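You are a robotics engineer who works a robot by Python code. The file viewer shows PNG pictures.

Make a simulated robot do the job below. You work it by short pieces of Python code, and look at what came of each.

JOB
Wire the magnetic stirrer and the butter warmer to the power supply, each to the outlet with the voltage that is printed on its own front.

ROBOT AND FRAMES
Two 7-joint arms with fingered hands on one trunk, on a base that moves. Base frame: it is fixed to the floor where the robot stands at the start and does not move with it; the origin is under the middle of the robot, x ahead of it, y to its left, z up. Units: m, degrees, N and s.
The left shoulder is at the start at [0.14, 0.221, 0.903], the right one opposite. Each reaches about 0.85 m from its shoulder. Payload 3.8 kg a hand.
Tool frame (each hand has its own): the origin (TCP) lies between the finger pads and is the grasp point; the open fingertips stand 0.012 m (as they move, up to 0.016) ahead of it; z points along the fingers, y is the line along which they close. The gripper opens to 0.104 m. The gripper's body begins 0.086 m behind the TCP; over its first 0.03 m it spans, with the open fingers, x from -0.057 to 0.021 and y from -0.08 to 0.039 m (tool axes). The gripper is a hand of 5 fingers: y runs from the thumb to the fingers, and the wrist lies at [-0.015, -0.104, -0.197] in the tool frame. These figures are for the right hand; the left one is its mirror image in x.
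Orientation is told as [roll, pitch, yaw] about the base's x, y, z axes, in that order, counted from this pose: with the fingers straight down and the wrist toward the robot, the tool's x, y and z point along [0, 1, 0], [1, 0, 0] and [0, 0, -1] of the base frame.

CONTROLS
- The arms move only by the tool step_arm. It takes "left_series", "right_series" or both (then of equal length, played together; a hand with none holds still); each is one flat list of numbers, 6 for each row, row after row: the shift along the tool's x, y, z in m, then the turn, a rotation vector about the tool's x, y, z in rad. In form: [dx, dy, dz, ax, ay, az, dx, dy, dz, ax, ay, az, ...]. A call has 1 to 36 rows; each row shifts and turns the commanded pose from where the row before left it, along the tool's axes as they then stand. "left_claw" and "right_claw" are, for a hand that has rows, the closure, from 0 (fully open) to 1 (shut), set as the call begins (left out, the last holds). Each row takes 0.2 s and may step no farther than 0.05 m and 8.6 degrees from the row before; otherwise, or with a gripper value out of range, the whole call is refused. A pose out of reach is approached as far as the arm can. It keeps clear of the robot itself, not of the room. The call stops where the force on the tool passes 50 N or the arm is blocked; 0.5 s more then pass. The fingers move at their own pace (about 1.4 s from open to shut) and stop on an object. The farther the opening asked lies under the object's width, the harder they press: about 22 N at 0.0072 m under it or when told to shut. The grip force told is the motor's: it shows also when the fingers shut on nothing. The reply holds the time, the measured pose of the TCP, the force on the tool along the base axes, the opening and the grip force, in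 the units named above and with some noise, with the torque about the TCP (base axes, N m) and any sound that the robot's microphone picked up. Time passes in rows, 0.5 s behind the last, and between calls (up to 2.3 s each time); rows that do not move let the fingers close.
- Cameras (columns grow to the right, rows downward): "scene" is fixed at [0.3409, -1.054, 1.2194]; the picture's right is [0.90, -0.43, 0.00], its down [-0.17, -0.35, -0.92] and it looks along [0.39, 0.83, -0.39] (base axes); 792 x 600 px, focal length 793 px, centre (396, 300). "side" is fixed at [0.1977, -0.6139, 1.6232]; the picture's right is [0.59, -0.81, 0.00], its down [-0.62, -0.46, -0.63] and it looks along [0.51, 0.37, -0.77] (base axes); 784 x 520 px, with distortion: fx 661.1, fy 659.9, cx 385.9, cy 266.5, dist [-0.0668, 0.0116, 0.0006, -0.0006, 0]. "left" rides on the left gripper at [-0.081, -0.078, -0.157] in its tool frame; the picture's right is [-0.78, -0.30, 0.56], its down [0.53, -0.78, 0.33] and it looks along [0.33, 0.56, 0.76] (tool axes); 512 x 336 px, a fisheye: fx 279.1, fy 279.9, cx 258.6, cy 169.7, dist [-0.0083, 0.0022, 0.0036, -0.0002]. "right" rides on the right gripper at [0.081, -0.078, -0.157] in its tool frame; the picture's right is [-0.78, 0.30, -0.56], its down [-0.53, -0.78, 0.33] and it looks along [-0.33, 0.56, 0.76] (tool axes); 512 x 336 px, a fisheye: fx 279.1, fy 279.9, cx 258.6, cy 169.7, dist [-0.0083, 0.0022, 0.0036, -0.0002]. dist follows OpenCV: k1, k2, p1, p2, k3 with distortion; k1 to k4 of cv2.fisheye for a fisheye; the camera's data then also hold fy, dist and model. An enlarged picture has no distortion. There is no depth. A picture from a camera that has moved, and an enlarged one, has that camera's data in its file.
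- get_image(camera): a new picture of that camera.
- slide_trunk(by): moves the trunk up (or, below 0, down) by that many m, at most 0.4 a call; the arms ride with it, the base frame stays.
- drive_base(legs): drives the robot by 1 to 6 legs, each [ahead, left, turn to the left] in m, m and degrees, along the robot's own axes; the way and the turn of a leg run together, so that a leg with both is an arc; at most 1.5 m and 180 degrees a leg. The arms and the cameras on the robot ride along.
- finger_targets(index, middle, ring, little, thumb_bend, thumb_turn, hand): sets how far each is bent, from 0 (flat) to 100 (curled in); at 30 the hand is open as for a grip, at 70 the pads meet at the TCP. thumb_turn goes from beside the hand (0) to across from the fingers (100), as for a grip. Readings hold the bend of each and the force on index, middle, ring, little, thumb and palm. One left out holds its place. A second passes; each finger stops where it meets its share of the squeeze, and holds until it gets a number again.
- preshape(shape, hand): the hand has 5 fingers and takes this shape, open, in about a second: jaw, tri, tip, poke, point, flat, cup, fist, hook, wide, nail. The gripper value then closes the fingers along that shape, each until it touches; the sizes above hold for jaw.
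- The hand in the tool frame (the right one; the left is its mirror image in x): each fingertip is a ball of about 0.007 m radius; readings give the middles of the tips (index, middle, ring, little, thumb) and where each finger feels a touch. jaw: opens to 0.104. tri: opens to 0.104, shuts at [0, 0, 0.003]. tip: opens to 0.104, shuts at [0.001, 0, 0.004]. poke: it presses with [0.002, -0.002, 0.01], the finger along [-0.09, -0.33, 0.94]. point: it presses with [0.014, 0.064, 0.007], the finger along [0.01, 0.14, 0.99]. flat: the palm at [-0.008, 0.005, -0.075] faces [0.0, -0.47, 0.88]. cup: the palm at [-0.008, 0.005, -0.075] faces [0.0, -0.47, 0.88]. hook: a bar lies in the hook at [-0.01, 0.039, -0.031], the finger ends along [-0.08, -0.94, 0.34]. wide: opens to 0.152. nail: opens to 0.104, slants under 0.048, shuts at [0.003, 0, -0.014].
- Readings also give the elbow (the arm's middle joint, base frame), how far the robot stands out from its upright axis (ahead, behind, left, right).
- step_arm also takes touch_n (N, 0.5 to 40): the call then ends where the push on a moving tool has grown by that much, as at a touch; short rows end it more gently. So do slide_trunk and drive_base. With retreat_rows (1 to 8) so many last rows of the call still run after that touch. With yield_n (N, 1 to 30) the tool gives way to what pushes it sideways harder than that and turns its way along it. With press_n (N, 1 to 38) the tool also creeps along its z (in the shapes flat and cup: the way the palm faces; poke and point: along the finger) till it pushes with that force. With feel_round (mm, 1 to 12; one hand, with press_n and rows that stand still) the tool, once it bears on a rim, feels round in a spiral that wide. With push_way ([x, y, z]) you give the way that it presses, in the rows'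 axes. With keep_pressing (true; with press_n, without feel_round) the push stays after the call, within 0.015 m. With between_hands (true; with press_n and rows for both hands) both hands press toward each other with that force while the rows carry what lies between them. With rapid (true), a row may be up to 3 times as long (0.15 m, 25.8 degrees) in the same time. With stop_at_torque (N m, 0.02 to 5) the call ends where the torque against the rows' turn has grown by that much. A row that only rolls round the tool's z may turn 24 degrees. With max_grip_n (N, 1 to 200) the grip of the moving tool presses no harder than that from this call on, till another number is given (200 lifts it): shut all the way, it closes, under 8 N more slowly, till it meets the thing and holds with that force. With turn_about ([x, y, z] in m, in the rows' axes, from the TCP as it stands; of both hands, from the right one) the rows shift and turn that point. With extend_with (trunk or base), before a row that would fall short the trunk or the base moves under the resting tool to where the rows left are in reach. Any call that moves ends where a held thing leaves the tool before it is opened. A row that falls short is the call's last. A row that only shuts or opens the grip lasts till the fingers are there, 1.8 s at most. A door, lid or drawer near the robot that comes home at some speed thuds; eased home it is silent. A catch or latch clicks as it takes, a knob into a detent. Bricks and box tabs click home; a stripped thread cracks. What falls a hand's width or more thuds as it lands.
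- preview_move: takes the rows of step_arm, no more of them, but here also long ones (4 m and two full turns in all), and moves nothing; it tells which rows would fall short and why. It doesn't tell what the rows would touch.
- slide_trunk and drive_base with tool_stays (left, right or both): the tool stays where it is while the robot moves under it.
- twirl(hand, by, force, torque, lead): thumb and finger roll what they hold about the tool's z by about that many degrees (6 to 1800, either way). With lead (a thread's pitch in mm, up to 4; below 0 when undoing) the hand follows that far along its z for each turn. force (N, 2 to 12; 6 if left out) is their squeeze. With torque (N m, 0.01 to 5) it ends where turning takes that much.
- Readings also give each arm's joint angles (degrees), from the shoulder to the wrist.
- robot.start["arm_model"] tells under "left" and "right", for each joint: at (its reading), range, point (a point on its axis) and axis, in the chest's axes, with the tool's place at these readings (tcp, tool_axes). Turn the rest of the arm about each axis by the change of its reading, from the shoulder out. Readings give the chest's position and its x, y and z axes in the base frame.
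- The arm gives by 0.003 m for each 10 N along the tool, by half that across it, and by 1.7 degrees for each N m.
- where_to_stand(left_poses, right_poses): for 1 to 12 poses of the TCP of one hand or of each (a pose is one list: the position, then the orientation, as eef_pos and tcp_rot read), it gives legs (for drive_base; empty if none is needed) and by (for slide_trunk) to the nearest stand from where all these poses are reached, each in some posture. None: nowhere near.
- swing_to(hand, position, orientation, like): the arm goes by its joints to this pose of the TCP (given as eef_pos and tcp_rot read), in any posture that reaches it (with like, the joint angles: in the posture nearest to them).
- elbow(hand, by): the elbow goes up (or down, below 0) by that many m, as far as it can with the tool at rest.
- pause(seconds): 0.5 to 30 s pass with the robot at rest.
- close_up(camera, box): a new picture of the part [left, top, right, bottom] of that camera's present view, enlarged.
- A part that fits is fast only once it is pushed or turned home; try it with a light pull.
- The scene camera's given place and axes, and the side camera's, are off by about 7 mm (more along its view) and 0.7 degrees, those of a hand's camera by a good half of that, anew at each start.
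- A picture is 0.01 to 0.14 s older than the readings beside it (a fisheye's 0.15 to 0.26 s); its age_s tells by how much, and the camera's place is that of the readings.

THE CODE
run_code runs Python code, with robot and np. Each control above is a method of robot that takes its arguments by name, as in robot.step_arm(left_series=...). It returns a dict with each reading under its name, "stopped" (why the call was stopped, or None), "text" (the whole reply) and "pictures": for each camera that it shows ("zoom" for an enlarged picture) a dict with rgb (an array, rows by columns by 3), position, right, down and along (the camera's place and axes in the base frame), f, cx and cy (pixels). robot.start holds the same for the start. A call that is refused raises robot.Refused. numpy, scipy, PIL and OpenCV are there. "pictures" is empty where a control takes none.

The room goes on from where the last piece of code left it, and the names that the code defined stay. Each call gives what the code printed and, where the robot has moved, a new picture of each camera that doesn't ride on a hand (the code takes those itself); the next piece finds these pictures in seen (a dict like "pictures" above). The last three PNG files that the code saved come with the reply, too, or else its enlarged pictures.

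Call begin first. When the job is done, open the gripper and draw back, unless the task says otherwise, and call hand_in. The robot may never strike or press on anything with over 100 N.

Request:
begin()

```text
The code runs in /workdir/runs/start0.
clock: 0.0
left_eef_pos: [0.462, 0.0008, 1.0343]
left_tcp_rot: [0.0, -0.1, 0.1]
left_wrist_force: [0.0, 0.2, 0.2]
left_torque: [-0.01, -0.02, -0.03]
left_width: 0.1037
left_grasp_force: 0.0
left_shape: jaw
left_bend: [30.0, 30.0, 30.0, 30.0, 30.0, 97.0]
left_finger forces: [0.0, 0.0, 0.0, 0.1, 0.0, 0.1]
left_fingertips: [[-0.0054, 0.0578, 0.0028], [0.0113, 0.0589, 0.0036], [0.028, 0.0595, -0.0002], [0.0434, 0.0578, -0.0188], [0.0003, -0.0598, 0.0019]]
left_joint angles: [150.3, 21.0, -63.6, 100.1, 90.3, -115.2, 78.2]
left_elbow: [0.3717, 0.3014, 1.0682]
right_eef_pos: [0.3696, -0.4339, 1.0128]
right_tcp_rot: [0.0, 0.0, 0.0]
right_wrist_force: [0.5, -0.2, 0.7]
right_torque: [0.02, -0.01, 0.03]
right_width: 0.1036
right_grasp_force: 0.0
right_shape: jaw
right_bend: [30.0, 30.0, 30.0, 30.0, 30.0, 97.0]
right_finger forces: [0.0, 0.1, 0.0, 0.0, 0.0, 0.1]
right_fingertips: [[0.0062, 0.0588, 0.0028], [-0.0107, 0.0589, 0.0036], [-0.0282, 0.0584, 0.0], [-0.044, 0.0569, -0.0185], [0.0, -0.0597, 0.0022]]
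right_joint angles: [86.7, 132.0, -19.5, 110.8, 128.8, -84.0, 3.3]
right_elbow: [-0.0078, -0.446, 1.024]
trunk travel left (down, up): [-0.025, 0.431]
robot x, y, heading: [0.0012, -0.0009, 0.0]
stands out: [0.538, 0.316, 0.371, 0.512]
chest position: [0.1045, 0.0003, 0.9213]
chest axes: [[0.8861, 0.0, -0.4634], [0.0, 1.0, 0.0001], [0.4634, -0.0001, 0.8861]]
at 0 s; pictures: scene, side
```

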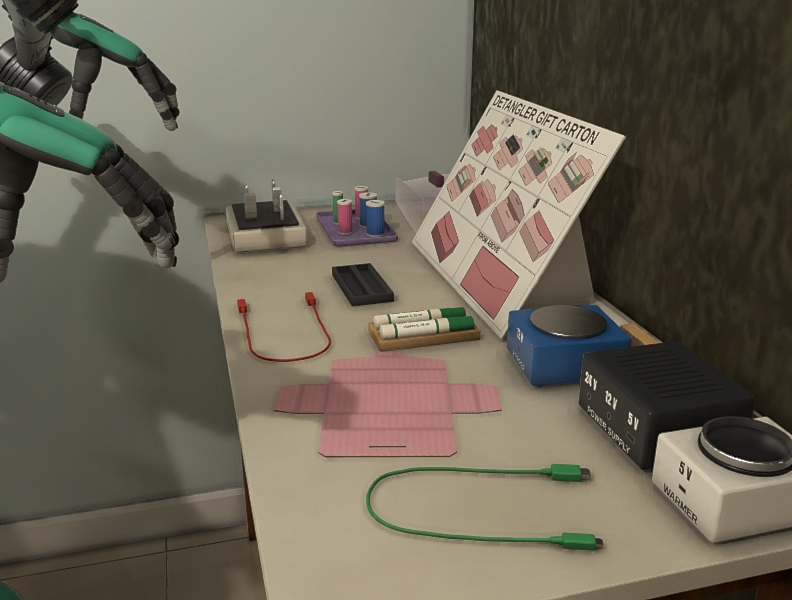

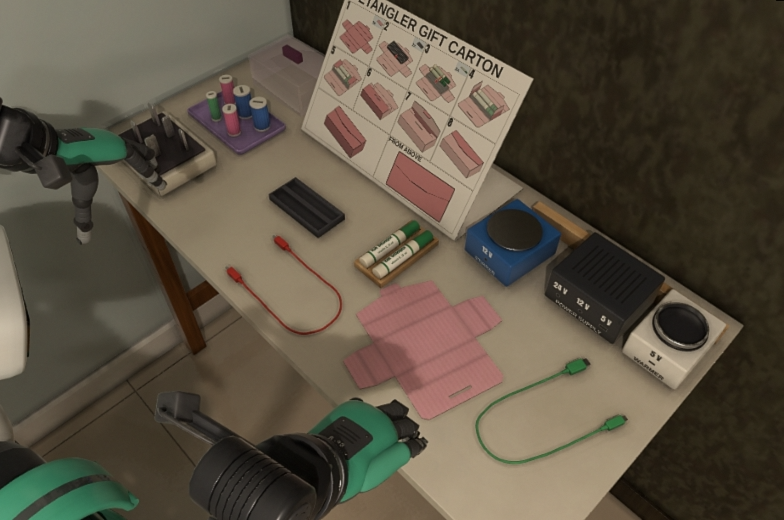

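```python
from PIL import Image
import json
print({k:(v if k not in('pictures','text','arm_model') else '..') for k,v in robot.start.items()})
print(robot.start['arm_model'])
def save(p,name):
    Image.fromarray(np.asarray(p['rgb']).astype(np.uint8)).save(name)
Z={}
for nm,cam,box in [('a','scene',[490,290,700,450]),('b','scene',[530,400,792,598]),('c','side',[450,190,750,400])]:
    r=robot.close_up(camera=cam,box=box)
    p=r['pictures']['zoom']; Z[nm]=p
    print({k:v for k,v in p.items() if k!='rgb'},p['rgb'].shape)
    save(p,nm+'.png')
```

```text
{'stopped': None, 'text': '..', 'clock': 0.0, 'left_eef_pos': [0.462, 0.0008, 1.0343], 'left_tcp_rot': [0.0, -0.1, 0.1], 'left_wrist_force': [0.0, 0.2, 0.2], 'left_torque': [-0.01, -0.02, -0.03], 'left_width': 0.1037, 'left_grasp_force': 0.0, 'left_shape': 'jaw', 'left_bend': [30.0, 30.0, 30.0, 30.0, 30.0, 97.0], 'left_finger forces': [0.0, 0.0, 0.0, 0.1, 0.0, 0.1], 'left_fingertips': [[-0.0054, 0.0578, 0.0028], [0.0113, 0.0589, 0.0036], [0.028, 0.0595, -0.0002], [0.0434, 0.0578, -0.0188], [0.0003, -0.0598, 0.0019]], 'left_joint angles': [150.3, 21.0, -63.6, 100.1, 90.3, -115.2, 78.2], 'left_elbow': [0.3717, 0.3014, 1.0682], 'right_eef_pos': [0.3696, -0.4339, 1.0128], 'right_tcp_rot': [0.0, 0.0, 0.0], 'right_wrist_force': [0.5, -0.2, 0.7], 'right_torque': [0.02, -0.01, 0.03], 'right_width': 0.1036, 'right_grasp_force': 0.0, 'right_shape': 'jaw', 'right_bend': [30.0, 30.0, 30.0, 30.0, 30.0, 97.0], 'right_finger forces': [0.0, 0.1, 0.0, 0.0, 0.0, 0.1], 'right_fingertips': [[0.0062, 0.0588, 0.0028], [-0.0107, 0.0589, 0.0036], [-0.0282, 0.0584, 0.0], [-0.044, 0.0569, -0.0185], [0.0, -0.0597, 0.0022]], 'right_joint angles': [86.7, 132.0, -19.5, 110.8, 128.8, -84.0, 3.3], 'right_elbow': [-0.0078, -0.446, 1.024], 'trunk travel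 left (down, up)': [-0.025, 0.431], 'robot x, y, heading': [0.0012, -0.0009, 0.0], 'stands out': [0.538, 0.316, 0.371, 0.512], 'chest position': [0.1045, 0.0003, 0.9213], 'chest axes': [[0.8861, 0.0, -0.4634], [0.0, 1.0, 0.0001], [0.4634, -0.0001, 0.8861]], 'pictures': '..', 'arm_model': '..'}
{'left': {'at': [150.34, 20.99, -63.6, 100.08, 90.33, -115.17, 78.24], 'range': [[-66.0, 170.0], [-23.0, 147.0], [-147.0, 147.0], [2.0, 144.0], [-164.0, 164.0], [-115.0, 115.0], [-172.0, 172.0]], 'point': [[0.0396, 0.1522, 0.0001], [0.0396, 0.2212, 0.0001], [0.0801, 0.2526, 0.0712], [0.1677, 0.3011, 0.2518], [0.148, 0.2142, 0.3147], [0.0799, 0.0166, 0.3925], [0.1296, 0.0166, 0.3689]], 'axis': [[0.0, -1.0, 0.0001], [-0.8691, 0.0001, 0.4946], [-0.4618, -0.3583, -0.8114], [0.8573, -0.4152, -0.3046], [0.3051, 0.886, -0.3491], [-0.4198, -0.2039, -0.8844], [-0.9034, 0.0, 0.4288]], 'slides': [False, False, False, False, False, False, False], 'tcp': [0.2639, 0.0016, 0.2662], 'tool_axes': [[0.0, 1.0, -0.0001], [0.8861, 0.0, 0.4634], [0.4634, 0.0, -0.8861]]}, 'right': {'at': [86.66, 131.96, -19.47, 110.84, 128.82, -84.02, 3.25], 'range': [[-66.0, 170.0], [-23.0, 147.0], [-147.0, 147.0], [2.0, 144.0], [-164.0, 164.0], [-115.0, 115.0], [-172.0, 172.0]], 'point': [[0.0396, -0.152, 0.0001], [0.0396, -0.221, 0.0002], [-0.0189, -0.2862, 0.0036], [-0.1464, -0.4448, 0.0389], [-0.1071, -0.4618, 0.1392], [0.0089, -0.4492, 0.3293], [0.0585, -0.4492, 0.3057]], 'axis': [[0.0, -1.0, 0.0001], [-0.058, -0.0001, -0.9983], [-0.6675, -0.7436, 0.0388], [-0.6806, 0.6304, 0.3734], [0.5198, 0.0563, 0.8524], [0.0244, -0.9984, 0.0511], [0.9034, 0.0002, -0.4288]], 'slides': [False, False, False, False, False, False, False], 'tcp': [0.1928, -0.4342, 0.2029], 'tool_axes': [[-0.0001, 1.0, 0.0002], [0.8861, 0.0, 0.4635],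 [0.4635, 0.0002, -0.8861]]}}
{'position': array([ 0.3409, -1.054 ,  1.2194]), 'right': array([ 0.9038, -0.428 ,  0.    ]), 'down': array([-0.1652, -0.3489, -0.9225]), 'along': array([ 0.3949,  0.8337, -0.386 ]), 'f': 2972.4, 'cx': -350.2, 'cy': 37.5, 'age_s': 0.085} (600, 792, 3)
{'position': array([ 0.3409, -1.054 ,  1.2194]), 'right': array([ 0.9038, -0.428 ,  0.    ]), 'down': array([-0.1652, -0.3489, -0.9225]), 'along': array([ 0.3949,  0.8337, -0.386 ]), 'f': 2396.1, 'cx': -405.1, 'cy': -301.6, 'age_s': 0.085} (600, 792, 3)
{'position': array([ 0.1977, -0.6139,  1.6232]), 'right': array([ 0.5909, -0.8068,  0.    ]), 'down': array([-0.625 , -0.4577, -0.6324]), 'along': array([ 0.5102,  0.3736, -0.7747]), 'f': 1598.9, 'cx': -136.6, 'cy': 189.7, 'age_s': 0.055} (521, 784, 3)
at 0 s; pictures: a.png, b.png, c.png
```

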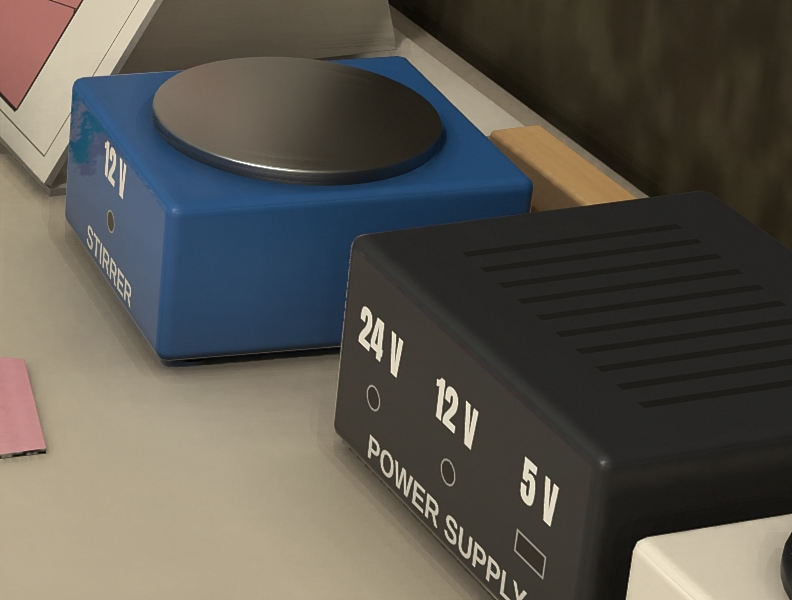

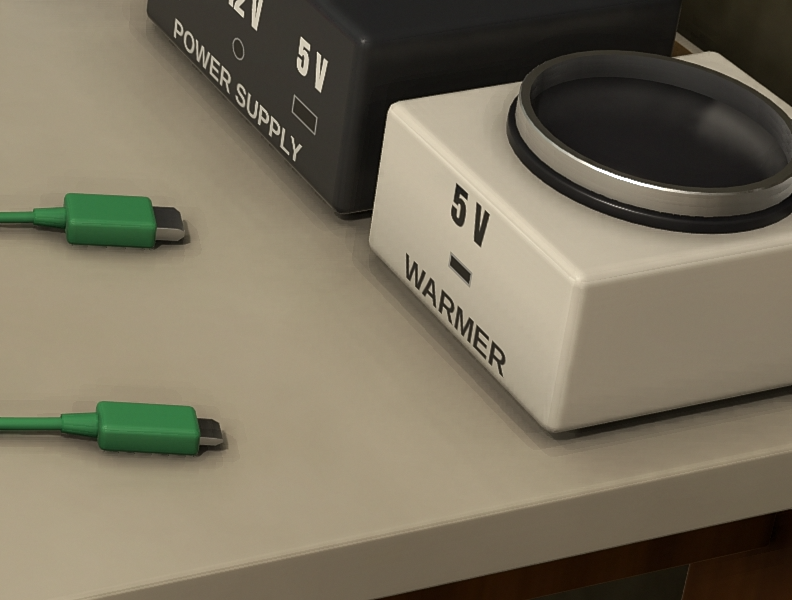

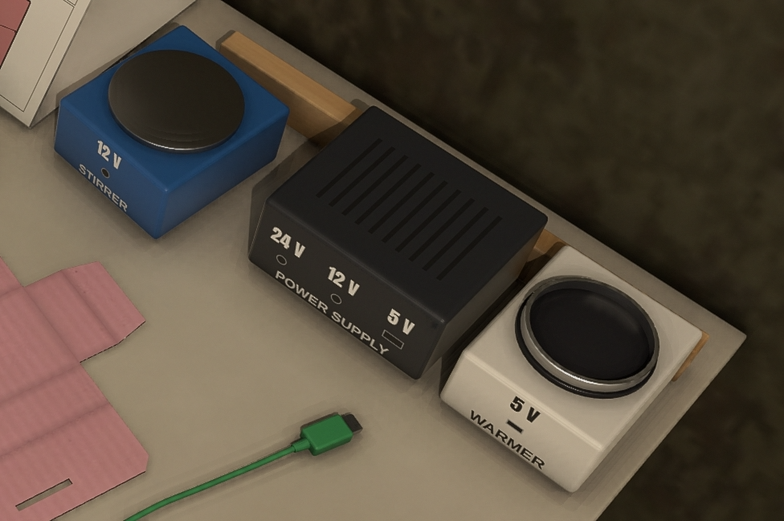

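```python
def zoom(cam,box,nm):
    r=robot.close_up(camera=cam,box=box)
    p=r['pictures']['zoom']; Z[nm]=p
    save(p,nm+'.png'); return p
zoom('scene',[215,275,347,375],'red_sc')
zoom('side',[205,215,355,345],'red_si')
zoom('side',[540,345,670,440],'gr_si')
```

```text
at 0 s; pictures: red_sc.png, red_si.png, gr_si.png
```

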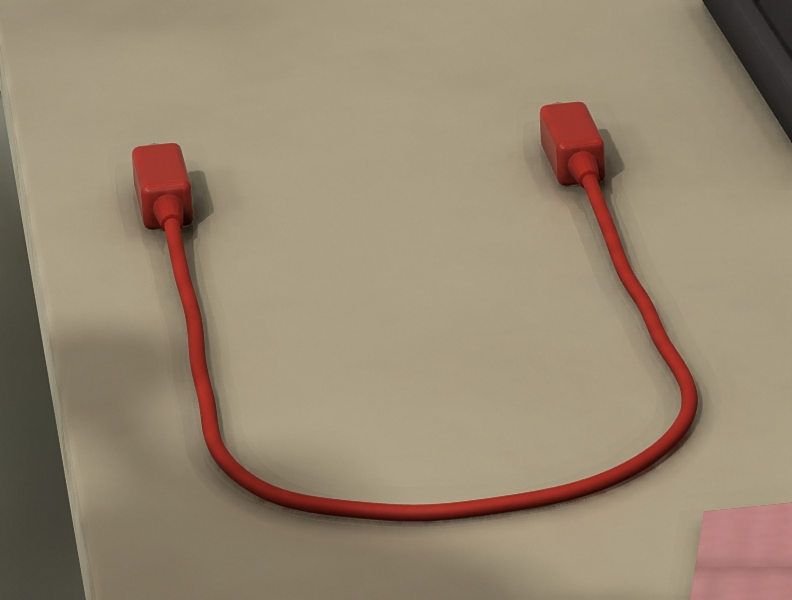

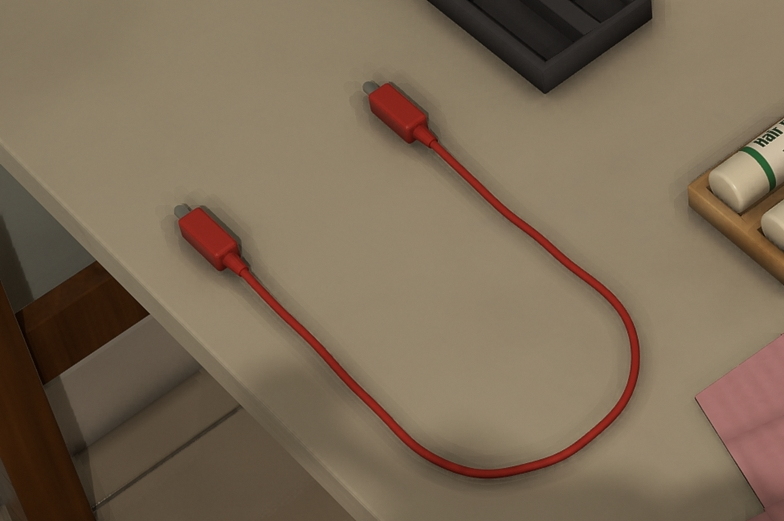

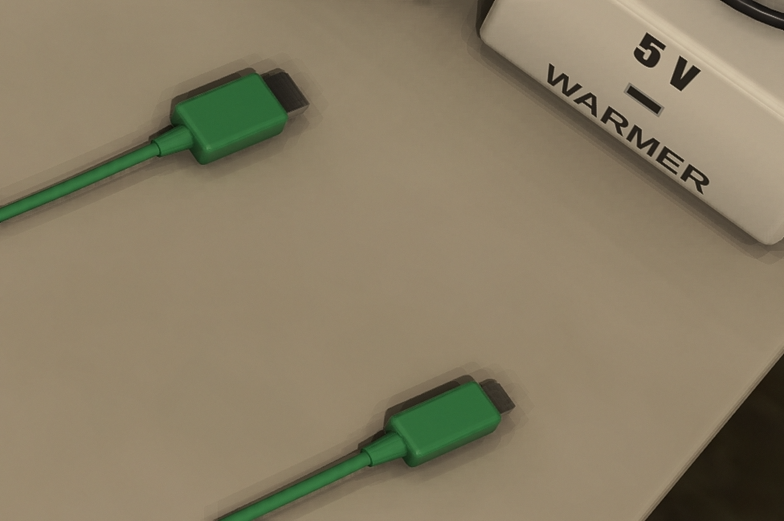

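```python
import cv2
from scipy.spatial.transform import Rotation as Rot
np.set_printoptions(precision=4,suppress=True,linewidth=160)
def ray(p,u,v):
    f=p['f']; fy=p.get('fy',f)
    if p.get('dist') is not None:
        K=np.array([[f,0,p['cx']],[0,fy,p['cy']],[0,0,1.]])
        pt=np.array([[[u,v]]],float)
        if 'fish' in str(p.get('model','')):
            x,y=cv2.fisheye.undistortPoints(pt,K,np.array(p['dist'],float))[0,0]
        else:
            x,y=cv2.undistortPoints(pt,K,np.array(p['dist'],float))[0,0]
    else:
        x,y=(u-p['cx'])/f,(v-p['cy'])/fy
    d=x*np.array(p['right'])+y*np.array(p['down'])+np.array(p['along'])
    return np.array(p['position'],float),d/np.linalg.norm(d)
def tri(*obs):
    A=np.zeros((3,3));b=np.zeros(3);rs=[]
    for p,u,v in obs:
        o,d=ray(p,u,v);M=np.eye(3)-np.outer(d,d);A+=M;b+=M@o;rs.append((o,M))
    X=np.linalg.solve(A,b)
    return X,[round(float(np.linalg.norm(M@(X-o))),4) for o,M in rs]
def onz(p,u,v,z):
    o,d=ray(p,u,v);return o+d*(z-o[2])/d[2]
def proj(p,X):
    D=np.array(X)-np.array(p['position']);c=np.array([D@p['right'],D@p['down'],D@p['along']])
    f=p['f']; fy=p.get('fy',f)
    if p.get('dist') is not None:
        K=np.array([[f,0,p['cx']],[0,fy,p['cy']],[0,0,1.]])
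        if 'fish' in str(p.get('model','')):
            return cv2.fisheye.projectPoints(c.reshape(1,1,3),np.zeros(3),np.zeros(3),K,np.array(p['dist'],float))[0][0,0]
        return cv2.projectPoints(c.reshape(1,1,3),np.zeros(3),np.zeros(3),K,np.array(p['dist'],float))[0][0,0]
    return np.array([p['cx']+f*c[0]/c[2],p['cy']+fy*c[1]/c[2]])
a,b,c=Z['a'],Z['b'],Z['c']
print('stir',tri((a,110.5,221),(c,105.5,173)))
print('24',tri((a,373.5,398),(c,281.5,259.5)))
print('12',tri((a,448,472),(c,336,298.5)))
print('5',tri((a,530,553),(c,392.5,339.5)))
print('warm',tri((b,460.5,269),(c,515,426)))
print('stir top front right corner',tri((a,172,212),(c,157,209)))
print('stir bot front right corner',tri((a,162,360),(c,158,238)))
print('ps top front right corner',tri((a,603,462),(c,440,322)))
print('ps top front left corner',tri((a,355,237),(c,268,197)))
print('warm top front right corner',tri((b,580,280),(c,594,461)))
g=Z['gr_si'];rs=Z['red_sc'];ri=Z['red_si']
print('A top', tri((b,110,209),(g,232,110)))
print('C top', tri((b,149,418),(g,446,417)))
print('R1 top', tri((rs,161,167),(ri,209,233)))
print('R2 top', tri((rs,574,127),(ri,400,109)))
sc=robot.start['pictures']['scene'];si=robot.start['pictures']['side']
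print('carton corners',tri((sc,319,456),(si,424,419)),tri((sc,456,455),(si,503,381)))
print({k:v for k,v in si.items() if k!='rgb'})
```

```text
stir (array([ 0.8478, -0.3375,  0.795 ]), [0.0028, 0.0028])
24 (array([ 0.8526, -0.4661,  0.7945]), [0.0028, 0.0028])
12 (array([ 0.8453, -0.508 ,  0.7945]), [0.0027, 0.0027])
5 (array([ 0.8377, -0.55  ,  0.7946]), [0.0025, 0.0025])
warm (array([ 0.8233, -0.6349,  0.7943]), [0.0026, 0.0026])
stir top front right corner (array([ 0.828 , -0.3889,  0.8214]), [0.0032, 0.0032])
stir bot front right corner (array([ 0.8365, -0.3872,  0.7721]), [0.0038, 0.0038])
ps top front right corner (array([ 0.8371, -0.5706,  0.833 ]), [0.0019, 0.0019])
ps top front left corner (array([ 0.8593, -0.4438,  0.8351]), [0.0033, 0.0033])
warm top front right corner (array([ 0.8124, -0.6806,  0.8215]), [0.0016, 0.0016])
A top (array([ 0.7664, -0.5449,  0.776 ]), [0.0029, 0.0029])
C top (array([ 0.7165, -0.6304,  0.7744]), [0.0028, 0.0028])
R1 top (array([ 0.5918, -0.0147,  0.7787]), [0.0031, 0.0031])
R2 top (array([ 0.6895, -0.0319,  0.7781]), [0.0028, 0.0028])
carton corners (array([ 0.5644, -0.409 ,  0.767 ]), [0.0042, 0.0042]) (array([ 0.6863, -0.4684,  0.7673]), [0.0011, 0.0011])
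{'position': array([ 0.1977, -0.6139,  1.6232]), 'right': array([ 0.5909, -0.8068,  0.    ]), 'down': array([-0.625 , -0.4577, -0.6324]), 'along': array([ 0.5102,  0.3736, -0.7747]), 'f': 661.1, 'cx': 385.9, 'cy': 266.5, 'fy': 659.9, 'dist': array([-0.0668,  0.0116,  0.0006, -0.0006,  0.    ]), 'model': 'radial', 'age_s': 0.055}
at 0 s; pictures: none, as the robot has not moved
```

```python
zt=0.766
for uv in [(205,218),(225,350),(268,597),(600,580),(790,545)]: print('edge sc',uv,onz(sc,*uv,zt))
for uv in [(110,170),(250,328),(437,507),(585,517),(742,325),(520,183)]: print('edge si',uv,onz(si,*uv,zt))
for nm,p,A,B,z in [('A',g,(160,146),(298,95),0.771),('C',g,(370,455),(508,394),0.771),('R1',ri,(243,270),(178,209),0.772),('R2',ri,(433,143),(368,86),0.772)]:
    a_=onz(p,*A,z);b_=onz(p,*B,z);d=b_-a_;print(nm,a_,b_,np.linalg.norm(d),np.degrees(np.arctan2(d[1],d[0])))
pts=[(243,270),(300,330),(350,380),(410,443),(480,474),(560,457),(620,405),(636,355),(615,300),(510,217),(433,143)]
P=np.array([onz(ri,*q,0.768) for q in pts]);print(P,np.linalg.norm(np.diff(P,axis=0),axis=1).sum())
pts=[(562,373),(520,390),(487,408),(477,430),(490,455),(515,462),(560,448),(601,430)]
P=np.array([onz(si,*q,0.768) for q in pts]);print(P,np.linalg.norm(np.diff(P,axis=0),axis=1).sum())
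print('carton',[onz(si,*q,0.767) for q in [(424,419),(503,381),(501,318),(484,295),(436,281),(385,287),(357,312),(345,363),(360,389)]])
print('tray',[onz(si,*q,0.775) for q in [(355,264),(381,284),(438,241)]])
print('sign',[onz(si,*q,0.767) for q in [(455,238),(302,130)]])
for cam in ['left','right']:
    r=robot.get_image(camera=cam);p=r['pictures'][cam];save(p,cam+'.png');print({k:v for k,v in p.items() if k!='rgb'})
r=robot.where_to_stand(right_poses=[[0.83,-0.335,0.796,0,0,-108],[0.83,-0.505,0.796,0,0,-100],[0.81,-0.63,0.796,0,0,-103],[0.7165,-0.63,0.772,0,0,-115]])
print(r['text'])
```

```text
edge sc (205, 218) [0.6439 0.4642 0.766 ]
edge sc (225, 350) [ 0.5343 -0.1312  0.766 ]
edge sc (268, 597) [ 0.4568 -0.5756  0.766 ]
edge sc (600, 580) [ 0.7034 -0.6717  0.766 ]
edge sc (790, 545) [ 0.8767 -0.7074  0.766 ]
edge si (110, 170) [0.6423 0.3709 0.766 ]
edge si (250, 328) [ 0.5369 -0.1028  0.766 ]
edge si (437, 507) [ 0.4756 -0.4927  0.766 ]
edge si (585, 517) [ 0.5766 -0.6557  0.766 ]
edge si (742, 325) [ 1.0002 -0.7287  0.766 ]
edge si (520, 183) [ 1.0743 -0.2838  0.766 ]
A [ 0.751 -0.534  0.771] [ 0.7885 -0.5577  0.771 ] 0.04434796344039149 -32.31052896783006
C [ 0.7001 -0.6195  0.771 ] [ 0.7376 -0.6415  0.771 ] 0.043391604238919045 -30.43547276073492
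R1 [ 0.5926 -0.0342  0.772 ] [0.5999 0.0103 0.772 ] 0.04514362818558468 80.62126896529543
R2 [ 0.6902 -0.0515  0.772 ] [ 0.698 -0.007  0.772] 0.045134810575251955 79.98607595054202
[[ 0.5944 -0.0315  0.768 ]
 [ 0.5858 -0.0716  0.768 ]
 [ 0.5794 -0.1048  0.768 ]
 [ 0.5709 -0.1443  0.768 ]
 [ 0.5761 -0.1759  0.768 ]
 [ 0.6005 -0.1959  0.768 ]
 [ 0.6335 -0.1993  0.768 ]
 [ 0.6563 -0.1891  0.768 ]
 [ 0.6729 -0.1649  0.768 ]
 [ 0.6809 -0.102   0.768 ]
 [ 0.6925 -0.0488  0.768 ]] 0.3841436232495058
[[ 0.7505 -0.5331  0.768 ]
 [ 0.6888 -0.4962  0.768 ]
 [ 0.6356 -0.4721  0.768 ]
 [ 0.5981 -0.4783  0.768 ]
 [ 0.5769 -0.512   0.768 ]
 [ 0.5882 -0.5447  0.768 ]
 [ 0.6422 -0.5852  0.768 ]
 [ 0.7001 -0.6199  0.768 ]] 0.3777514289886783
carton [array([ 0.5689, -0.4087,  0.767 ]), array([ 0.6877, -0.4684,  0.767 ]), array([ 0.7841, -0.4093,  0.767 ]), array([ 0.8073, -0.3642,  0.767 ]), array([ 0.7854, -0.2856,  0.767 ]), array([ 0.7258, -0.2254,  0.767 ]), array([ 0.6594, -0.2191,  0.767 ]), array([ 0.5749, -0.2619,  0.767 ]), array([ 0.5534, -0.3067,  0.767 ])]
tray [array([ 0.7303, -0.1603,  0.775 ]), array([ 0.722 , -0.2201,  0.775 ]), array([ 0.8545, -0.2434,  0.775 ])]
sign [array([ 0.884 , -0.2599,  0.767 ]), array([0.9493, 0.1466, 0.767 ])]
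{'position': array([ 0.3844, -0.0794,  1.1927]), 'right': array([-0.2966, -0.7767, -0.5558]), 'down': array([-0.776 ,  0.5352, -0.3338]), 'along': array([ 0.5567,  0.3323, -0.7613]), 'f': 279.1, 'cx': 258.6, 'cy': 169.7, 'fy': 279.9, 'dist': array([-0.0083,  0.0022,  0.0036, -0.0002]), 'model': 'fisheye', 'age_s': 0.226}
{'position': array([ 0.2915, -0.353 ,  1.171 ]), 'right': array([ 0.2953, -0.7773,  0.5555]), 'down': array([-0.7782, -0.533 , -0.332 ]), 'along': array([ 0.5542, -0.3342, -0.7623]), 'f': 279.1, 'cx': 258.6, 'cy': 169.7, 'fy': 279.9, 'dist': array([-0.0083,  0.0022,  0.0036, -0.0002]), 'model': 'fisheye', 'age_s': 0.22}
legs: [[0.3, 0.0, 0.0]]
by: 0.0
at 0 s; pictures: scene, side, left.png, right.png
```

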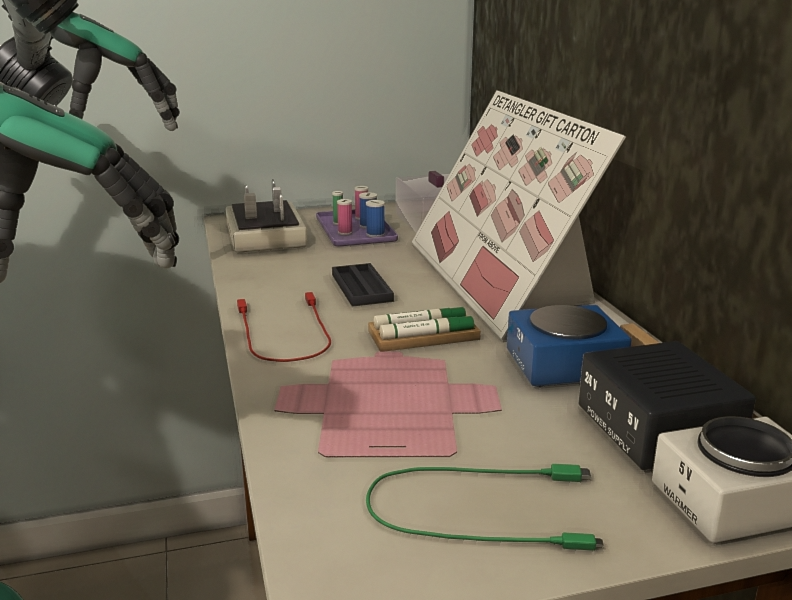

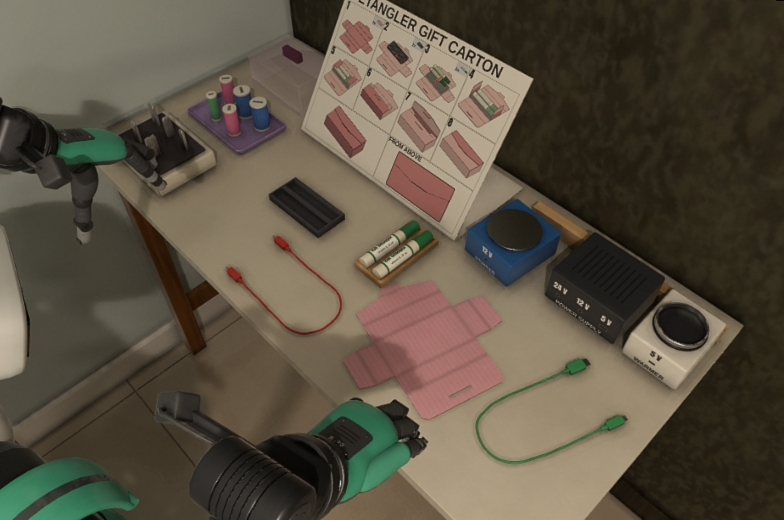

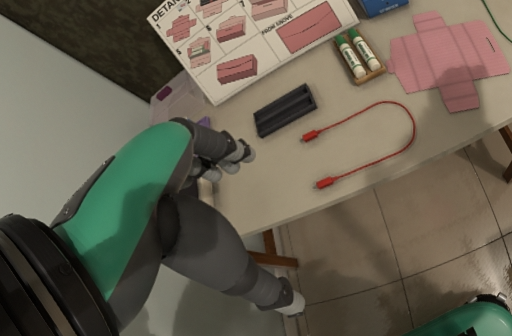

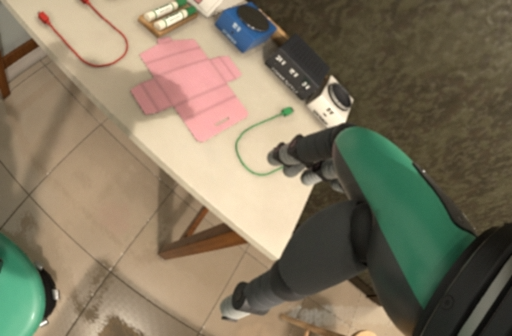

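```python
from scipy.optimize import least_squares
AM=robot.start['arm_model']
R0=np.array([[0,1,0],[1,0,0],[0,0,-1.]]).T
def rpy2R(rpy): return Rot.from_euler('xyz',rpy,degrees=True).as_matrix()@R0
def R2rpy(R): return Rot.from_matrix(R@R0.T).as_euler('xyz',degrees=True)
def fk(h,q,full=False):
    m=AM[h];R=np.eye(3);t=np.zeros(3);pts=[]
    for i in range(7):
        ax=np.array(m['axis'][i]);ax=ax/np.linalg.norm(ax);p=np.array(m['point'][i])
        pts.append(R@p+t)
        Ri=Rot.from_rotvec(ax*np.radians(q[i]-m['at'][i])).as_matrix()
        t=R@(p-Ri@p)+t;R=R@Ri
    P=R@np.array(m['tcp'])+t;RR=R@np.array(m['tool_axes']).T
    return (P,RR,np.array(pts)) if full else (P,RR)
def chest_for(x,y,hd,cp=(0.1033,0.0012,0.9213),ca=None):
    ca=np.array(robot.start['chest axes']).T if ca is None else ca
    Rz=Rot.from_euler('z',hd,degrees=True).as_matrix()
    return Rz@np.array(cp)+np.array([x,y,0]),Rz@ca
def ik(h,chest,pos,rpy,q0,w=0.002):
    cp,cR=chest;Pt=cR.T@(np.array(pos)-cp);Rt=cR.T@rpy2R(rpy)
    rg=np.array(AM[h]['range']);mid=rg.mean(1);half=(rg[:,1]-rg[:,0])/2
    def res(q):
        P,R=fk(h,q)
        return np.r_[(P-Pt)*10,Rot.from_matrix(R@Rt.T).as_rotvec(),w*((q-mid)/half)**3*5]
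    s=least_squares(res,np.clip(q0,rg[:,0]+1,rg[:,1]-1),bounds=(rg[:,0],rg[:,1]),x_scale=50,max_nfev=80)
    P,R,pts=fk(h,s.x,True)
    return s.x,np.linalg.norm(s.fun[:6]),(cR@pts.T).T+cp
q0=np.array(robot.start['right_joint angles'])
print(fk('right',q0))
L=robot.get_image(camera='left')['pictures']['left'];Rr=robot.get_image(camera='right')['pictures']['right']
print('base',[onz(L,*q,0.12) for q in [(490,297),(440,315),(410,332)]],[onz(Rr,*q,0.12) for q in [(55,295),(30,255),(5,235),(40,330)]])
print('leg foot',onz(Rr,160,255,0),onz(Rr,15,95,0),onz(sc,252,538,0),onz(si,197,352,0))
print('sign top',tri((sc,627,135),(si,533,78)))
poses=[([0.83,-0.335,0.796],[0,0,-108]),([0.83,-0.505,0.796],[0,0,-100]),([0.81,-0.63,0.796],[0,0,-103]),([0.7165,-0.63,0.772],[0,0,-120])]
for st in [(0.2,-0.15,-10),(0.2,-0.1,-30),(0.25,0,-45),(0.2,-0.3,-10)]:
    ch=chest_for(*st);print(st)
    for pos,rpy in poses:
        q,e,pts=ik('right',ch,pos,rpy,np.array([110,30,-40,50,60,-50,0.]))
        print('  ',q.round(0),round(e,4),'elbow',pts[3].round(2),'wrist',pts[5].round(2))
```

```text
(array([ 0.1926, -0.4346,  0.2031]), array([[ 0.0015,  0.8856,  0.4645],
       [ 1.    , -0.0021,  0.0007],
       [ 0.0016,  0.4645, -0.8856]]))
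base [array([ 0.1741, -0.2459,  0.12  ]), array([ 0.2139, -0.0568,  0.12  ]), array([0.2078, 0.0657, 0.12  ])] [array([ 0.1461, -0.2762,  0.12  ]), array([ 0.2194, -0.134 ,  0.12  ]), array([ 0.2238, -0.0162,  0.12  ]), array([ 0.0019, -0.2759,  0.12  ])]
leg foot [ 0.4912 -0.583   0.    ] [0.7174 0.3848 0.    ] [0.674  0.4297 0.    ] [0.6881 0.4198 0.    ]
sign top (array([ 1.0199, -0.2892,  1.0303]), [0.0012, 0.0012])
(0.2, -0.15, -10)
   [ 141.   -0. -116.   54.  102. -114.  141.] 0.0002 elbow [ 0.57 -0.41  1.01] wrist [ 0.85 -0.23  0.99]
   [ 141.   26. -113.   70.   85. -109.  125.] 0.0001 elbow [ 0.53 -0.53  1.  ] wrist [ 0.83 -0.4   0.99]
   [ 138.   40. -108.   69.   73. -109.  114.] 0.0001 elbow [ 0.5  -0.59  0.98] wrist [ 0.82 -0.52  0.99]
   [ 145.   52. -117.   89.   83. -115.  138.] 0.0001 elbow [ 0.44 -0.63  0.98] wrist [ 0.76 -0.53  0.97]
(0.2, -0.1, -30)
   [ 129.  -23.  -90.   33.   69. -111.  125.] 0.193 elbow [ 0.5  -0.36  0.95] wrist [ 0.8  -0.24  1.  ]
   [ 126.  -20.  -80.   11.   47. -102.   94.] 0.0339 elbow [ 0.5  -0.38  0.95] wrist [ 0.83 -0.4   0.99]
   [124.  -9. -75.  11.  40. -96.  87.] 0.0591 elbow [ 0.49 -0.44  0.94] wrist [ 0.81 -0.52  0.99]
   [ 135.   15. -112.   56.   83. -108.  123.] 0.0001 elbow [ 0.43 -0.54  0.98] wrist [ 0.76 -0.53  0.97]
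(0.25, 0, -45)
   [ 130.  -23.  -90.   42.   69. -103.  121.] 0.2615 elbow [ 0.47 -0.33  0.96] wrist [ 0.79 -0.24  0.99]
   [127. -23. -90.  16.  57. -90.  91.] 0.1692 elbow [ 0.47 -0.33  0.94] wrist [ 0.79 -0.39  0.99]
   [123. -15. -75.  11.  40. -79.  83.] 0.2722 elbow [ 0.46 -0.37  0.94] wrist [ 0.76 -0.5   0.98]
   [123. -13. -80.  11.  44. -99.  93.] 0.0371 elbow [ 0.45 -0.38  0.93] wrist [ 0.75 -0.53  0.97]
(0.2, -0.3, -10)
   [ 138.  -23. -114.   33.  106. -115.  144.] 0.115 elbow [ 0.56 -0.45  0.98] wrist [ 0.83 -0.25  1.  ]
   [ 143.    5. -115.   63.   98. -111.  136.] 0.0001 elbow [ 0.56 -0.59  1.02] wrist [ 0.83 -0.4   0.99]
   [ 144.   25. -116.   75.   91. -110.  133.] 0.0001 elbow [ 0.53 -0.68  1.02] wrist [ 0.82 -0.52  0.99]
   [ 150.   34. -121.   95.  103. -112.  159.] 0.0001 elbow [ 0.49 -0.72  1.03] wrist [ 0.76 -0.53  0.97]
at 0 s; pictures: none, as the robot has not moved
```

```python
r=robot.slide_trunk(by=0.2);print(r['text'])
print(robot.preshape(shape='tip',hand='right')['right_fingertips'])
```

```text
clock: 3.0
left_eef_pos: [0.4635, 0.0018, 1.2337]
left_tcp_rot: [-0.1, -0.1, 0.1]
left_wrist_force: [0.1, -0.1, -0.1]
left_torque: [-0.02, 0.01, 0.0]
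left_width: 0.1037
left_grasp_force: 0.0
left_shape: jaw
left_bend: [30.0, 30.0, 30.0, 30.0, 30.0, 97.0]
left_finger forces: [0.0, 0.0, 0.1, 0.0, 0.0, 0.0]
left_fingertips: [[-0.0054, 0.0578, 0.0028], [0.0113, 0.0589, 0.0036], [0.028, 0.0595, -0.0002], [0.0434, 0.0578, -0.0188], [0.0003, -0.0598, 0.0019]]
left_joint angles: [114.9, 17.1, -58.4, 94.0, 70.3, -115.1, 67.0]
left_elbow: [0.3219, 0.2829, 1.2427]
right_eef_pos: [0.3713, -0.4358, 1.2089]
right_tcp_rot: [0.1, 0.0, 0.0]
right_wrist_force: [0.5, -0.7, -0.1]
right_torque: [0.05, 0.0, -0.03]
right_width: 0.1037
right_grasp_force: 0.0
right_shape: jaw
right_bend: [30.0, 30.0, 30.0, 30.0, 30.0, 97.0]
right_finger forces: [0.1, 0.0, 0.0, 0.0, 0.0, 0.0]
right_fingertips: [[0.0062, 0.0588, 0.0028], [-0.0107, 0.0589, 0.0036], [-0.0282, 0.0584, 0.0], [-0.044, 0.0569, -0.0185], [0.0, -0.0597, 0.0022]]
right_joint angles: [64.3, 104.7, -14.3, 108.9, 104.9, -90.4, 14.7]
right_elbow: [0.0133, -0.505, 1.2054]
trunk travel left (down, up): [-0.225, 0.231]
robot x, y, heading: [0.0013, -0.0009, 0.0]
stands out: [0.539, 0.316, 0.356, 0.573]
chest position: [0.0127, -0.0006, 1.1501]
chest axes: [[0.9894, 0.0001, -0.1451], [0.0, 1.0, 0.0002], [0.1451, -0.0002, 0.9894]]
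[[0.0001, 0.0576, 0.0019], [-0.0084, -0.0036, -0.0429], [-0.0261, -0.0078, -0.0497], [-0.0367, -0.01, -0.0562], [0.0, -0.0597, 0.0022]]
at 4 s; pictures: scene, side
```

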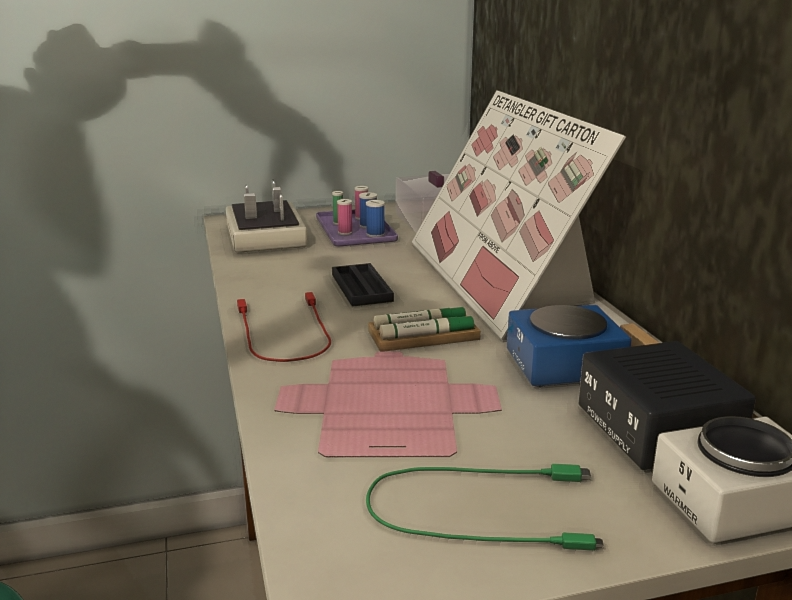

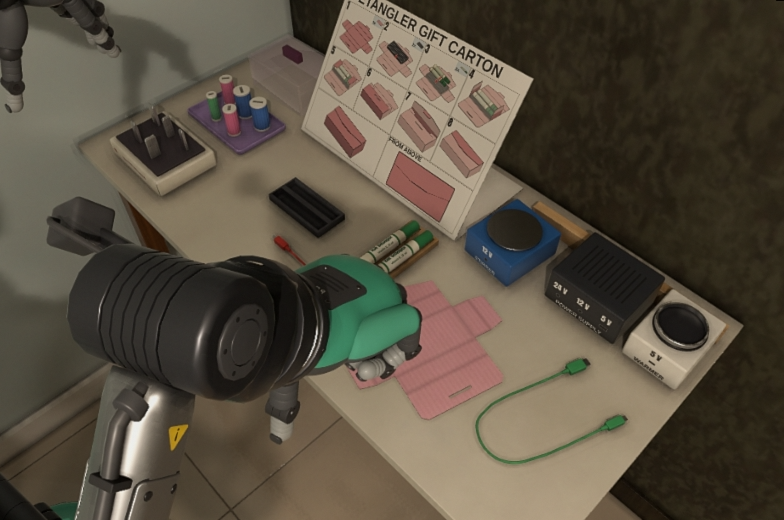

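```python
def chest_h(x,y,hd,f):
    # f 0 = start height, 1 = +0.2
    cp=np.array([0.1033,0,0.9213])*(1-f)+np.array([0.0115,0,1.1501])*f
    pit=27.6*(1-f)+8.34*f
    ca=Rot.from_euler('y',pit,degrees=True).as_matrix()
    return chest_for(x,y,hd,cp,ca)
for st in [(0.25,-0.25,-10,1),(0.25,-0.25,-10,0.5),(0.22,-0.25,0,0.5),(0.2,-0.35,10,0.5),(0.2,-0.25,0,0.25)]:
    ch=chest_h(*st);print(st)
    for pos,rpy in poses+[([0.5918,-0.0147,0.773],[0,0,-10])]:
        q,e,pts=ik('right',ch,pos,rpy,np.array([110,30,-90,50,60,-90,90.]))
        print('  ',q.round(0),round(e,4),'elbow',pts[3].round(2),'wrist',pts[5].round(2))
for cam in ['left','right']:
    r=robot.get_image(camera=cam);p=r['pictures'][cam];save(p,cam+'.png')
```

```text
(0.25, -0.25, -10, 1)
   [ 82. -23. -90.  16.  54. -99. 138.] 0.1279 elbow [ 0.53 -0.38  1.07] wrist [ 0.82 -0.24  1.  ]
   [ 87.   6. -99.  44.  61. -99. 131.] 0.0001 elbow [ 0.54 -0.53  1.08] wrist [ 0.83 -0.4   0.99]
   [ 87.  24. -98.  54.  58. -96. 127.] 0.0001 elbow [ 0.51 -0.61  1.08] wrist [ 0.82 -0.52  0.99]
   [  90.   35. -107.   75.   71. -100.  153.] 0.0001 elbow [ 0.48 -0.66  1.1 ] wrist [ 0.76 -0.53  0.97]
   [ 47. -23. -90.  77.   2. -94.  91.] 0.1146 elbow [ 0.45 -0.37  0.94] wrist [ 0.48 -0.04  0.97]
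(0.25, -0.25, -10, 0.5)
   [ 114.  -14. -110.   42.   92. -112.  150.] 0.0002 elbow [ 0.59 -0.44  1.04] wrist [ 0.85 -0.23  0.99]
   [ 121.   16. -116.   72.   87. -103.  142.] 0.0001 elbow [ 0.58 -0.59  1.08] wrist [ 0.83 -0.4   0.99]
   [ 120.   34. -113.   79.   77. -103.  135.] 0.0001 elbow [ 0.53 -0.67  1.07] wrist [ 0.82 -0.52  0.99]
   [ 123.   44. -119.   97.   86. -106.  159.] 0.0001 elbow [ 0.49 -0.7   1.07] wrist [ 0.76 -0.53  0.97]
   [  81.  -23.  -90.   96.   29. -103.  105.] 0.2303 elbow [ 0.56 -0.38  0.91] wrist [ 0.49 -0.07  0.97]
(0.22, -0.25, 0, 0.5)
   [ 117.   -0. -116.   51.   98. -110.  153.] 0.0001 elbow [ 0.61 -0.44  1.06] wrist [ 0.85 -0.23  0.99]
   [ 122.   29. -116.   76.   84. -104.  142.] 0.0001 elbow [ 0.58 -0.59  1.07] wrist [ 0.83 -0.4   0.99]
   [ 119.   48. -111.   82.   73. -105.  134.] 0.0001 elbow [ 0.53 -0.67  1.05] wrist [ 0.82 -0.52  0.99]
   [ 121.   59. -115.   99.   81. -110.  158.] 0.0001 elbow [ 0.49 -0.71  1.05] wrist [ 0.76 -0.53  0.97]
   [ 100.  -23.  -95.   86.   50. -106.  116.] 0.0006 elbow [ 0.57 -0.33  0.98] wrist [ 0.49 -0.01  0.97]
(0.2, -0.35, 10, 0.5)
   [ 113.   -4. -113.   36.   96. -114.  153.] 0.0002 elbow [ 0.61 -0.45  1.04] wrist [ 0.85 -0.23  0.99]
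   [ 123.   30. -119.   76.   91. -105.  151.] 0.0001 elbow [ 0.61 -0.63  1.08] wrist [ 0.83 -0.4   0.99]
   [ 122.   51. -115.   88.   79. -108.  145.] 0.0001 elbow [ 0.57 -0.72  1.06] wrist [ 0.82 -0.52  0.99]
   [ 123.   61. -117.  104.   88. -111.  171.] 0.0002 elbow [ 0.53 -0.76  1.05] wrist [ 0.76 -0.53  0.97]
   [ 96. -23. -90.  73.  43. -99. 111.] 0.1399 elbow [ 0.56 -0.37  0.97] wrist [ 0.49 -0.04  0.97]
(0.2, -0.25, 0, 0.25)
   [ 130.   -0. -118.   52.  104. -113.  151.] 0.0002 elbow [ 0.6  -0.44  1.04] wrist [ 0.85 -0.23  0.99]
   [ 134.   29. -118.   77.   89. -107.  140.] 0.0001 elbow [ 0.57 -0.59  1.05] wrist [ 0.83 -0.4   0.99]
   [ 132.   48. -113.   82.   76. -109.  131.] 0.0001 elbow [ 0.52 -0.67  1.02] wrist [ 0.82 -0.52  0.99]
   [ 135.   59. -117.  100.   85. -115.  156.] 0.0001 elbow [ 0.48 -0.71  1.02] wrist [ 0.76 -0.53  0.97]
   [ 117.  -23.  -91.   88.   61. -106.  116.] 0.0039 elbow [ 0.57 -0.33  0.98] wrist [ 0.49 -0.01  0.97]
at 4 s; pictures: left.png, right.png
```

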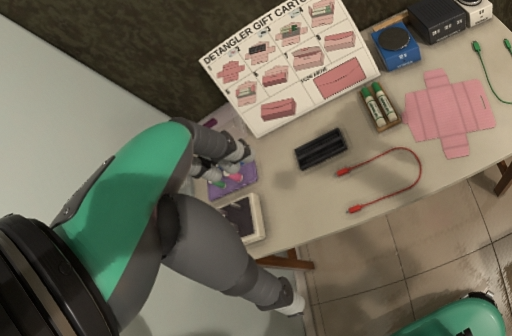

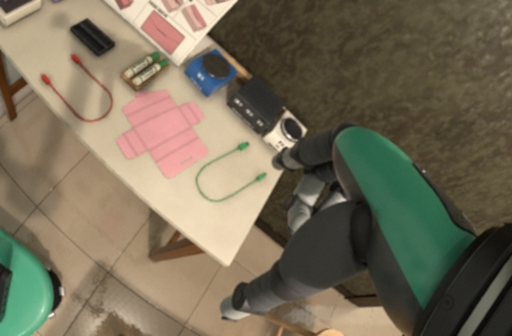

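```python
for st in [(0.25,-0.1,0,0.6),(0.26,-0.08,0,0.6)]:
    ch=chest_h(*st);print(st)
    for pos,rpy in poses+[([0.5918,-0.0147,0.773],[0,0,-10]),([0.69,-0.03,0.773],[0,0,-10])]:
        q,e,pts=ik('right',ch,pos,rpy,np.array([110,30,-90,50,60,-90,90.]))
        print('  ',q.round(0),round(e,4),'elbow',pts[3].round(2),'wrist',pts[5].round(2))
S={'r':None}
def upd(r):
    S['r']=r;return r
def state():
    return upd(robot.pause(seconds=0.5))
def pose(h,r=None):
    r=r or S['r'];return np.array(r[h+'_eef_pos']),rpy2R(r[h+'_tcp_rot'])
def rows_to(P0,Ra,P1,Rb,step=0.03,ang=6,nmin=1):
    rv=Rot.from_matrix(Ra.T@Rb).as_rotvec()
    n=max(nmin,int(np.ceil(np.linalg.norm(P1-P0)/step)),int(np.ceil(np.degrees(np.linalg.norm(rv))/ang)))
    out=[];R=Ra.copy()
    for i in range(n):
        out.append(np.r_[R.T@((P1-P0)/n),rv/n]);R=R@Rot.from_rotvec(rv/n).as_matrix()
    return out
def show(r,h='right'):
    print('t',r['clock'],'stop',r['stopped'],'pos',r[h+'_eef_pos'],'rot',r[h+'_tcp_rot'],'F',r[h+'_wrist_force'],'T',r[h+'_torque'],'w',r[h+'_width'],'g',r[h+'_grasp_force'],'q',r[h+'_joint angles'])
    for l in r['text'].split('\n'):
        k=l.split(':')[0]
        if k not in r and not l.startswith('at '): print('   >>',l)
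def move(h,pos=None,rpy=None,d=None,step=0.03,ang=6,nmin=1,claw=None,quiet=False,still=0,**kw):
    P0,Ra=pose(h)
    P1=np.array(pos,float) if pos is not None else P0+(np.array(d,float) if d is not None else 0)
    Rb=Ra if rpy is None else (rpy2R(rpy) if np.ndim(rpy)==1 else rpy)
    rows=rows_to(P0,Ra,P1,Rb,step,ang,nmin)+[np.zeros(6)]*still
    while rows:
        ch,rows=rows[:36],rows[36:]
        a={h+'_series':[float(x) for x in np.concatenate(ch)]}
        if claw is not None:a[h+'_claw']=claw
        r=upd(robot.step_arm(**a,**kw))
        if r['stopped']:break
    if not quiet or r['stopped']:show(r,h)
    return r
def prev(h,pos,rpy):
    P0,Ra=pose(h);rows=rows_to(P0,Ra,np.array(pos,float),rpy2R(rpy),0.04,8)
    print(robot.preview_move(**{h+'_series':[float(x) for x in np.concatenate(rows)]})['text'])
r=upd(robot.slide_trunk(by=-0.07));show(r);print(r['chest position'],r['chest axes'])
move('left',[0.40,0.2,1.15],[0,0,0])
r=upd(robot.drive_base(legs=[[0.25,-0.1,0]]));print(r['text'])
```

```text
(0.25, -0.1, 0, 0.6)
   [ 119.   27. -119.   77.   90. -104.  153.] 0.0001 elbow [ 0.61 -0.43  1.09] wrist [ 0.85 -0.23  0.99]
   [ 111.   52. -106.   82.   66. -102.  129.] 0.0001 elbow [ 0.54 -0.53  1.06] wrist [ 0.83 -0.4   0.99]
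   [103.  63. -95.  76.  57. -99. 115.] 0.0001 elbow [ 0.5  -0.57  1.04] wrist [ 0.82 -0.52  0.99]
   [  99.   75.  -95.   91.   62. -106.  135.] 0.0001 elbow [ 0.44 -0.6   1.03] wrist [ 0.76 -0.53  0.97]
   [ 116.   -2. -109.  122.   62.  -95.  136.] 0.0001 elbow [ 0.62 -0.29  1.09] wrist [ 0.49 -0.01  0.97]
   [ 110.    9. -106.  113.   54.  -91.  118.] 0.0001 elbow [ 0.63 -0.34  1.06] wrist [ 0.58 -0.03  0.97]
(0.26, -0.08, 0, 0.6)
   [ 119.   31. -119.   81.   89. -104.  153.] 0.0001 elbow [ 0.61 -0.43  1.09] wrist [ 0.85 -0.23  0.99]
   [ 110.   56. -104.   84.   64. -102.  128.] 0.0001 elbow [ 0.54 -0.53  1.05] wrist [ 0.83 -0.4   0.99]
   [101.  66. -92.  76.  56. -98. 113.] 0.0001 elbow [ 0.49 -0.55  1.03] wrist [ 0.82 -0.52  0.99]
   [  96.   78.  -91.   91.   61. -105.  133.] 0.0001 elbow [ 0.44 -0.58  1.03] wrist [ 0.76 -0.53  0.97]
   [ 118.    1. -110.  127.   62.  -95.  139.] 0.0001 elbow [ 0.63 -0.28  1.1 ] wrist [ 0.49 -0.01  0.97]
   [ 111.   13. -107.  118.   54.  -91.  119.] 0.0001 elbow [ 0.64 -0.34  1.06] wrist [ 0.58 -0.03  0.97]
t 5.3 stop None pos [0.3685, -0.4338, 1.1417] rot [0.1, -0.1, 0.1] F [0.0, -0.2, -0.3] T [-0.02, 0.01, -0.01] w 0.104 g 0.0 q [76.4, 109.0, -19.4, 111.0, 108.8, -90.8, 13.8]
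[0.0381, -0.0012, 1.078] [[0.9721, 0.0001, -0.2344], [0.0, 1.0, 0.0001], [0.2344, -0.0001, 0.9721]]
t 7.9 stop None pos [0.4014, 0.199, 1.1492] rot [0.0, -0.1, 0.2] F [0.1, -0.3, -0.7] T [0.01, 0.0, 0.01] w 0.1037 g 0.1 q [137.7, 63.9, -71.1, 122.1, 97.8, -104.5, 59.1]
clock: 10.5
left_eef_pos: [0.6496, 0.1007, 1.1485]
left_tcp_rot: [0.0, -0.2, 0.2]
left_wrist_force: [-0.4, 0.0, 0.9]
left_torque: [-0.01, -0.01, 0.01]
left_width: 0.1037
left_grasp_force: 0.0
left_shape: jaw
left_bend: [30.0, 30.0, 30.0, 30.0, 30.0, 97.0]
left_finger forces: [0.0, 0.0, 0.1, 0.1, 0.0, 0.0]
left_fingertips: [[-0.0054, 0.0578, 0.0028], [0.0113, 0.0589, 0.0036], [0.028, 0.0595, -0.0002], [0.0434, 0.0578, -0.0188], [0.0003, -0.0598, 0.0019]]
left_joint angles: [137.7, 64.0, -71.1, 122.1, 97.9, -104.6, 59.0]
left_elbow: [0.4482, 0.3708, 1.1648]
right_eef_pos: [0.6177, -0.5342, 1.1425]
right_tcp_rot: [0.1, 0.0, 0.0]
right_wrist_force: [-1.0, -0.2, 0.0]
right_torque: [0.0, -0.01, -0.04]
right_width: 0.104
right_grasp_force: 0.1
right_shape: tip
right_bend: [30.0, 93.0, 95.0, 96.0, 30.0, 97.0]
right_finger forces: [0.0, 0.1, 0.0, 0.0, 0.1, 0.0]
right_fingertips: [[0.0, 0.0586, 0.002], [-0.0082, -0.004, -0.0467], [-0.0253, -0.0071, -0.0547], [-0.0364, -0.0084, -0.0621], [0.0, -0.0601, 0.002]]
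right_joint angles: [76.6, 108.9, -19.9, 111.2, 108.6, -90.7, 13.9]
right_elbow: [0.2648, -0.6003, 1.1341]
trunk travel left (down, up): [-0.156, 0.3]
robot x, y, heading: [0.2514, -0.1005, 0.1]
stands out: [0.476, 0.393, 0.542, 0.569]
chest position: [0.2854, -0.1001, 1.078]
chest axes: [[0.9727, -0.0002, -0.2321], [0.0002, 1.0, -0.0001], [0.2321, 0.0, 0.9727]]
at 10 s; pictures: scene, side
```

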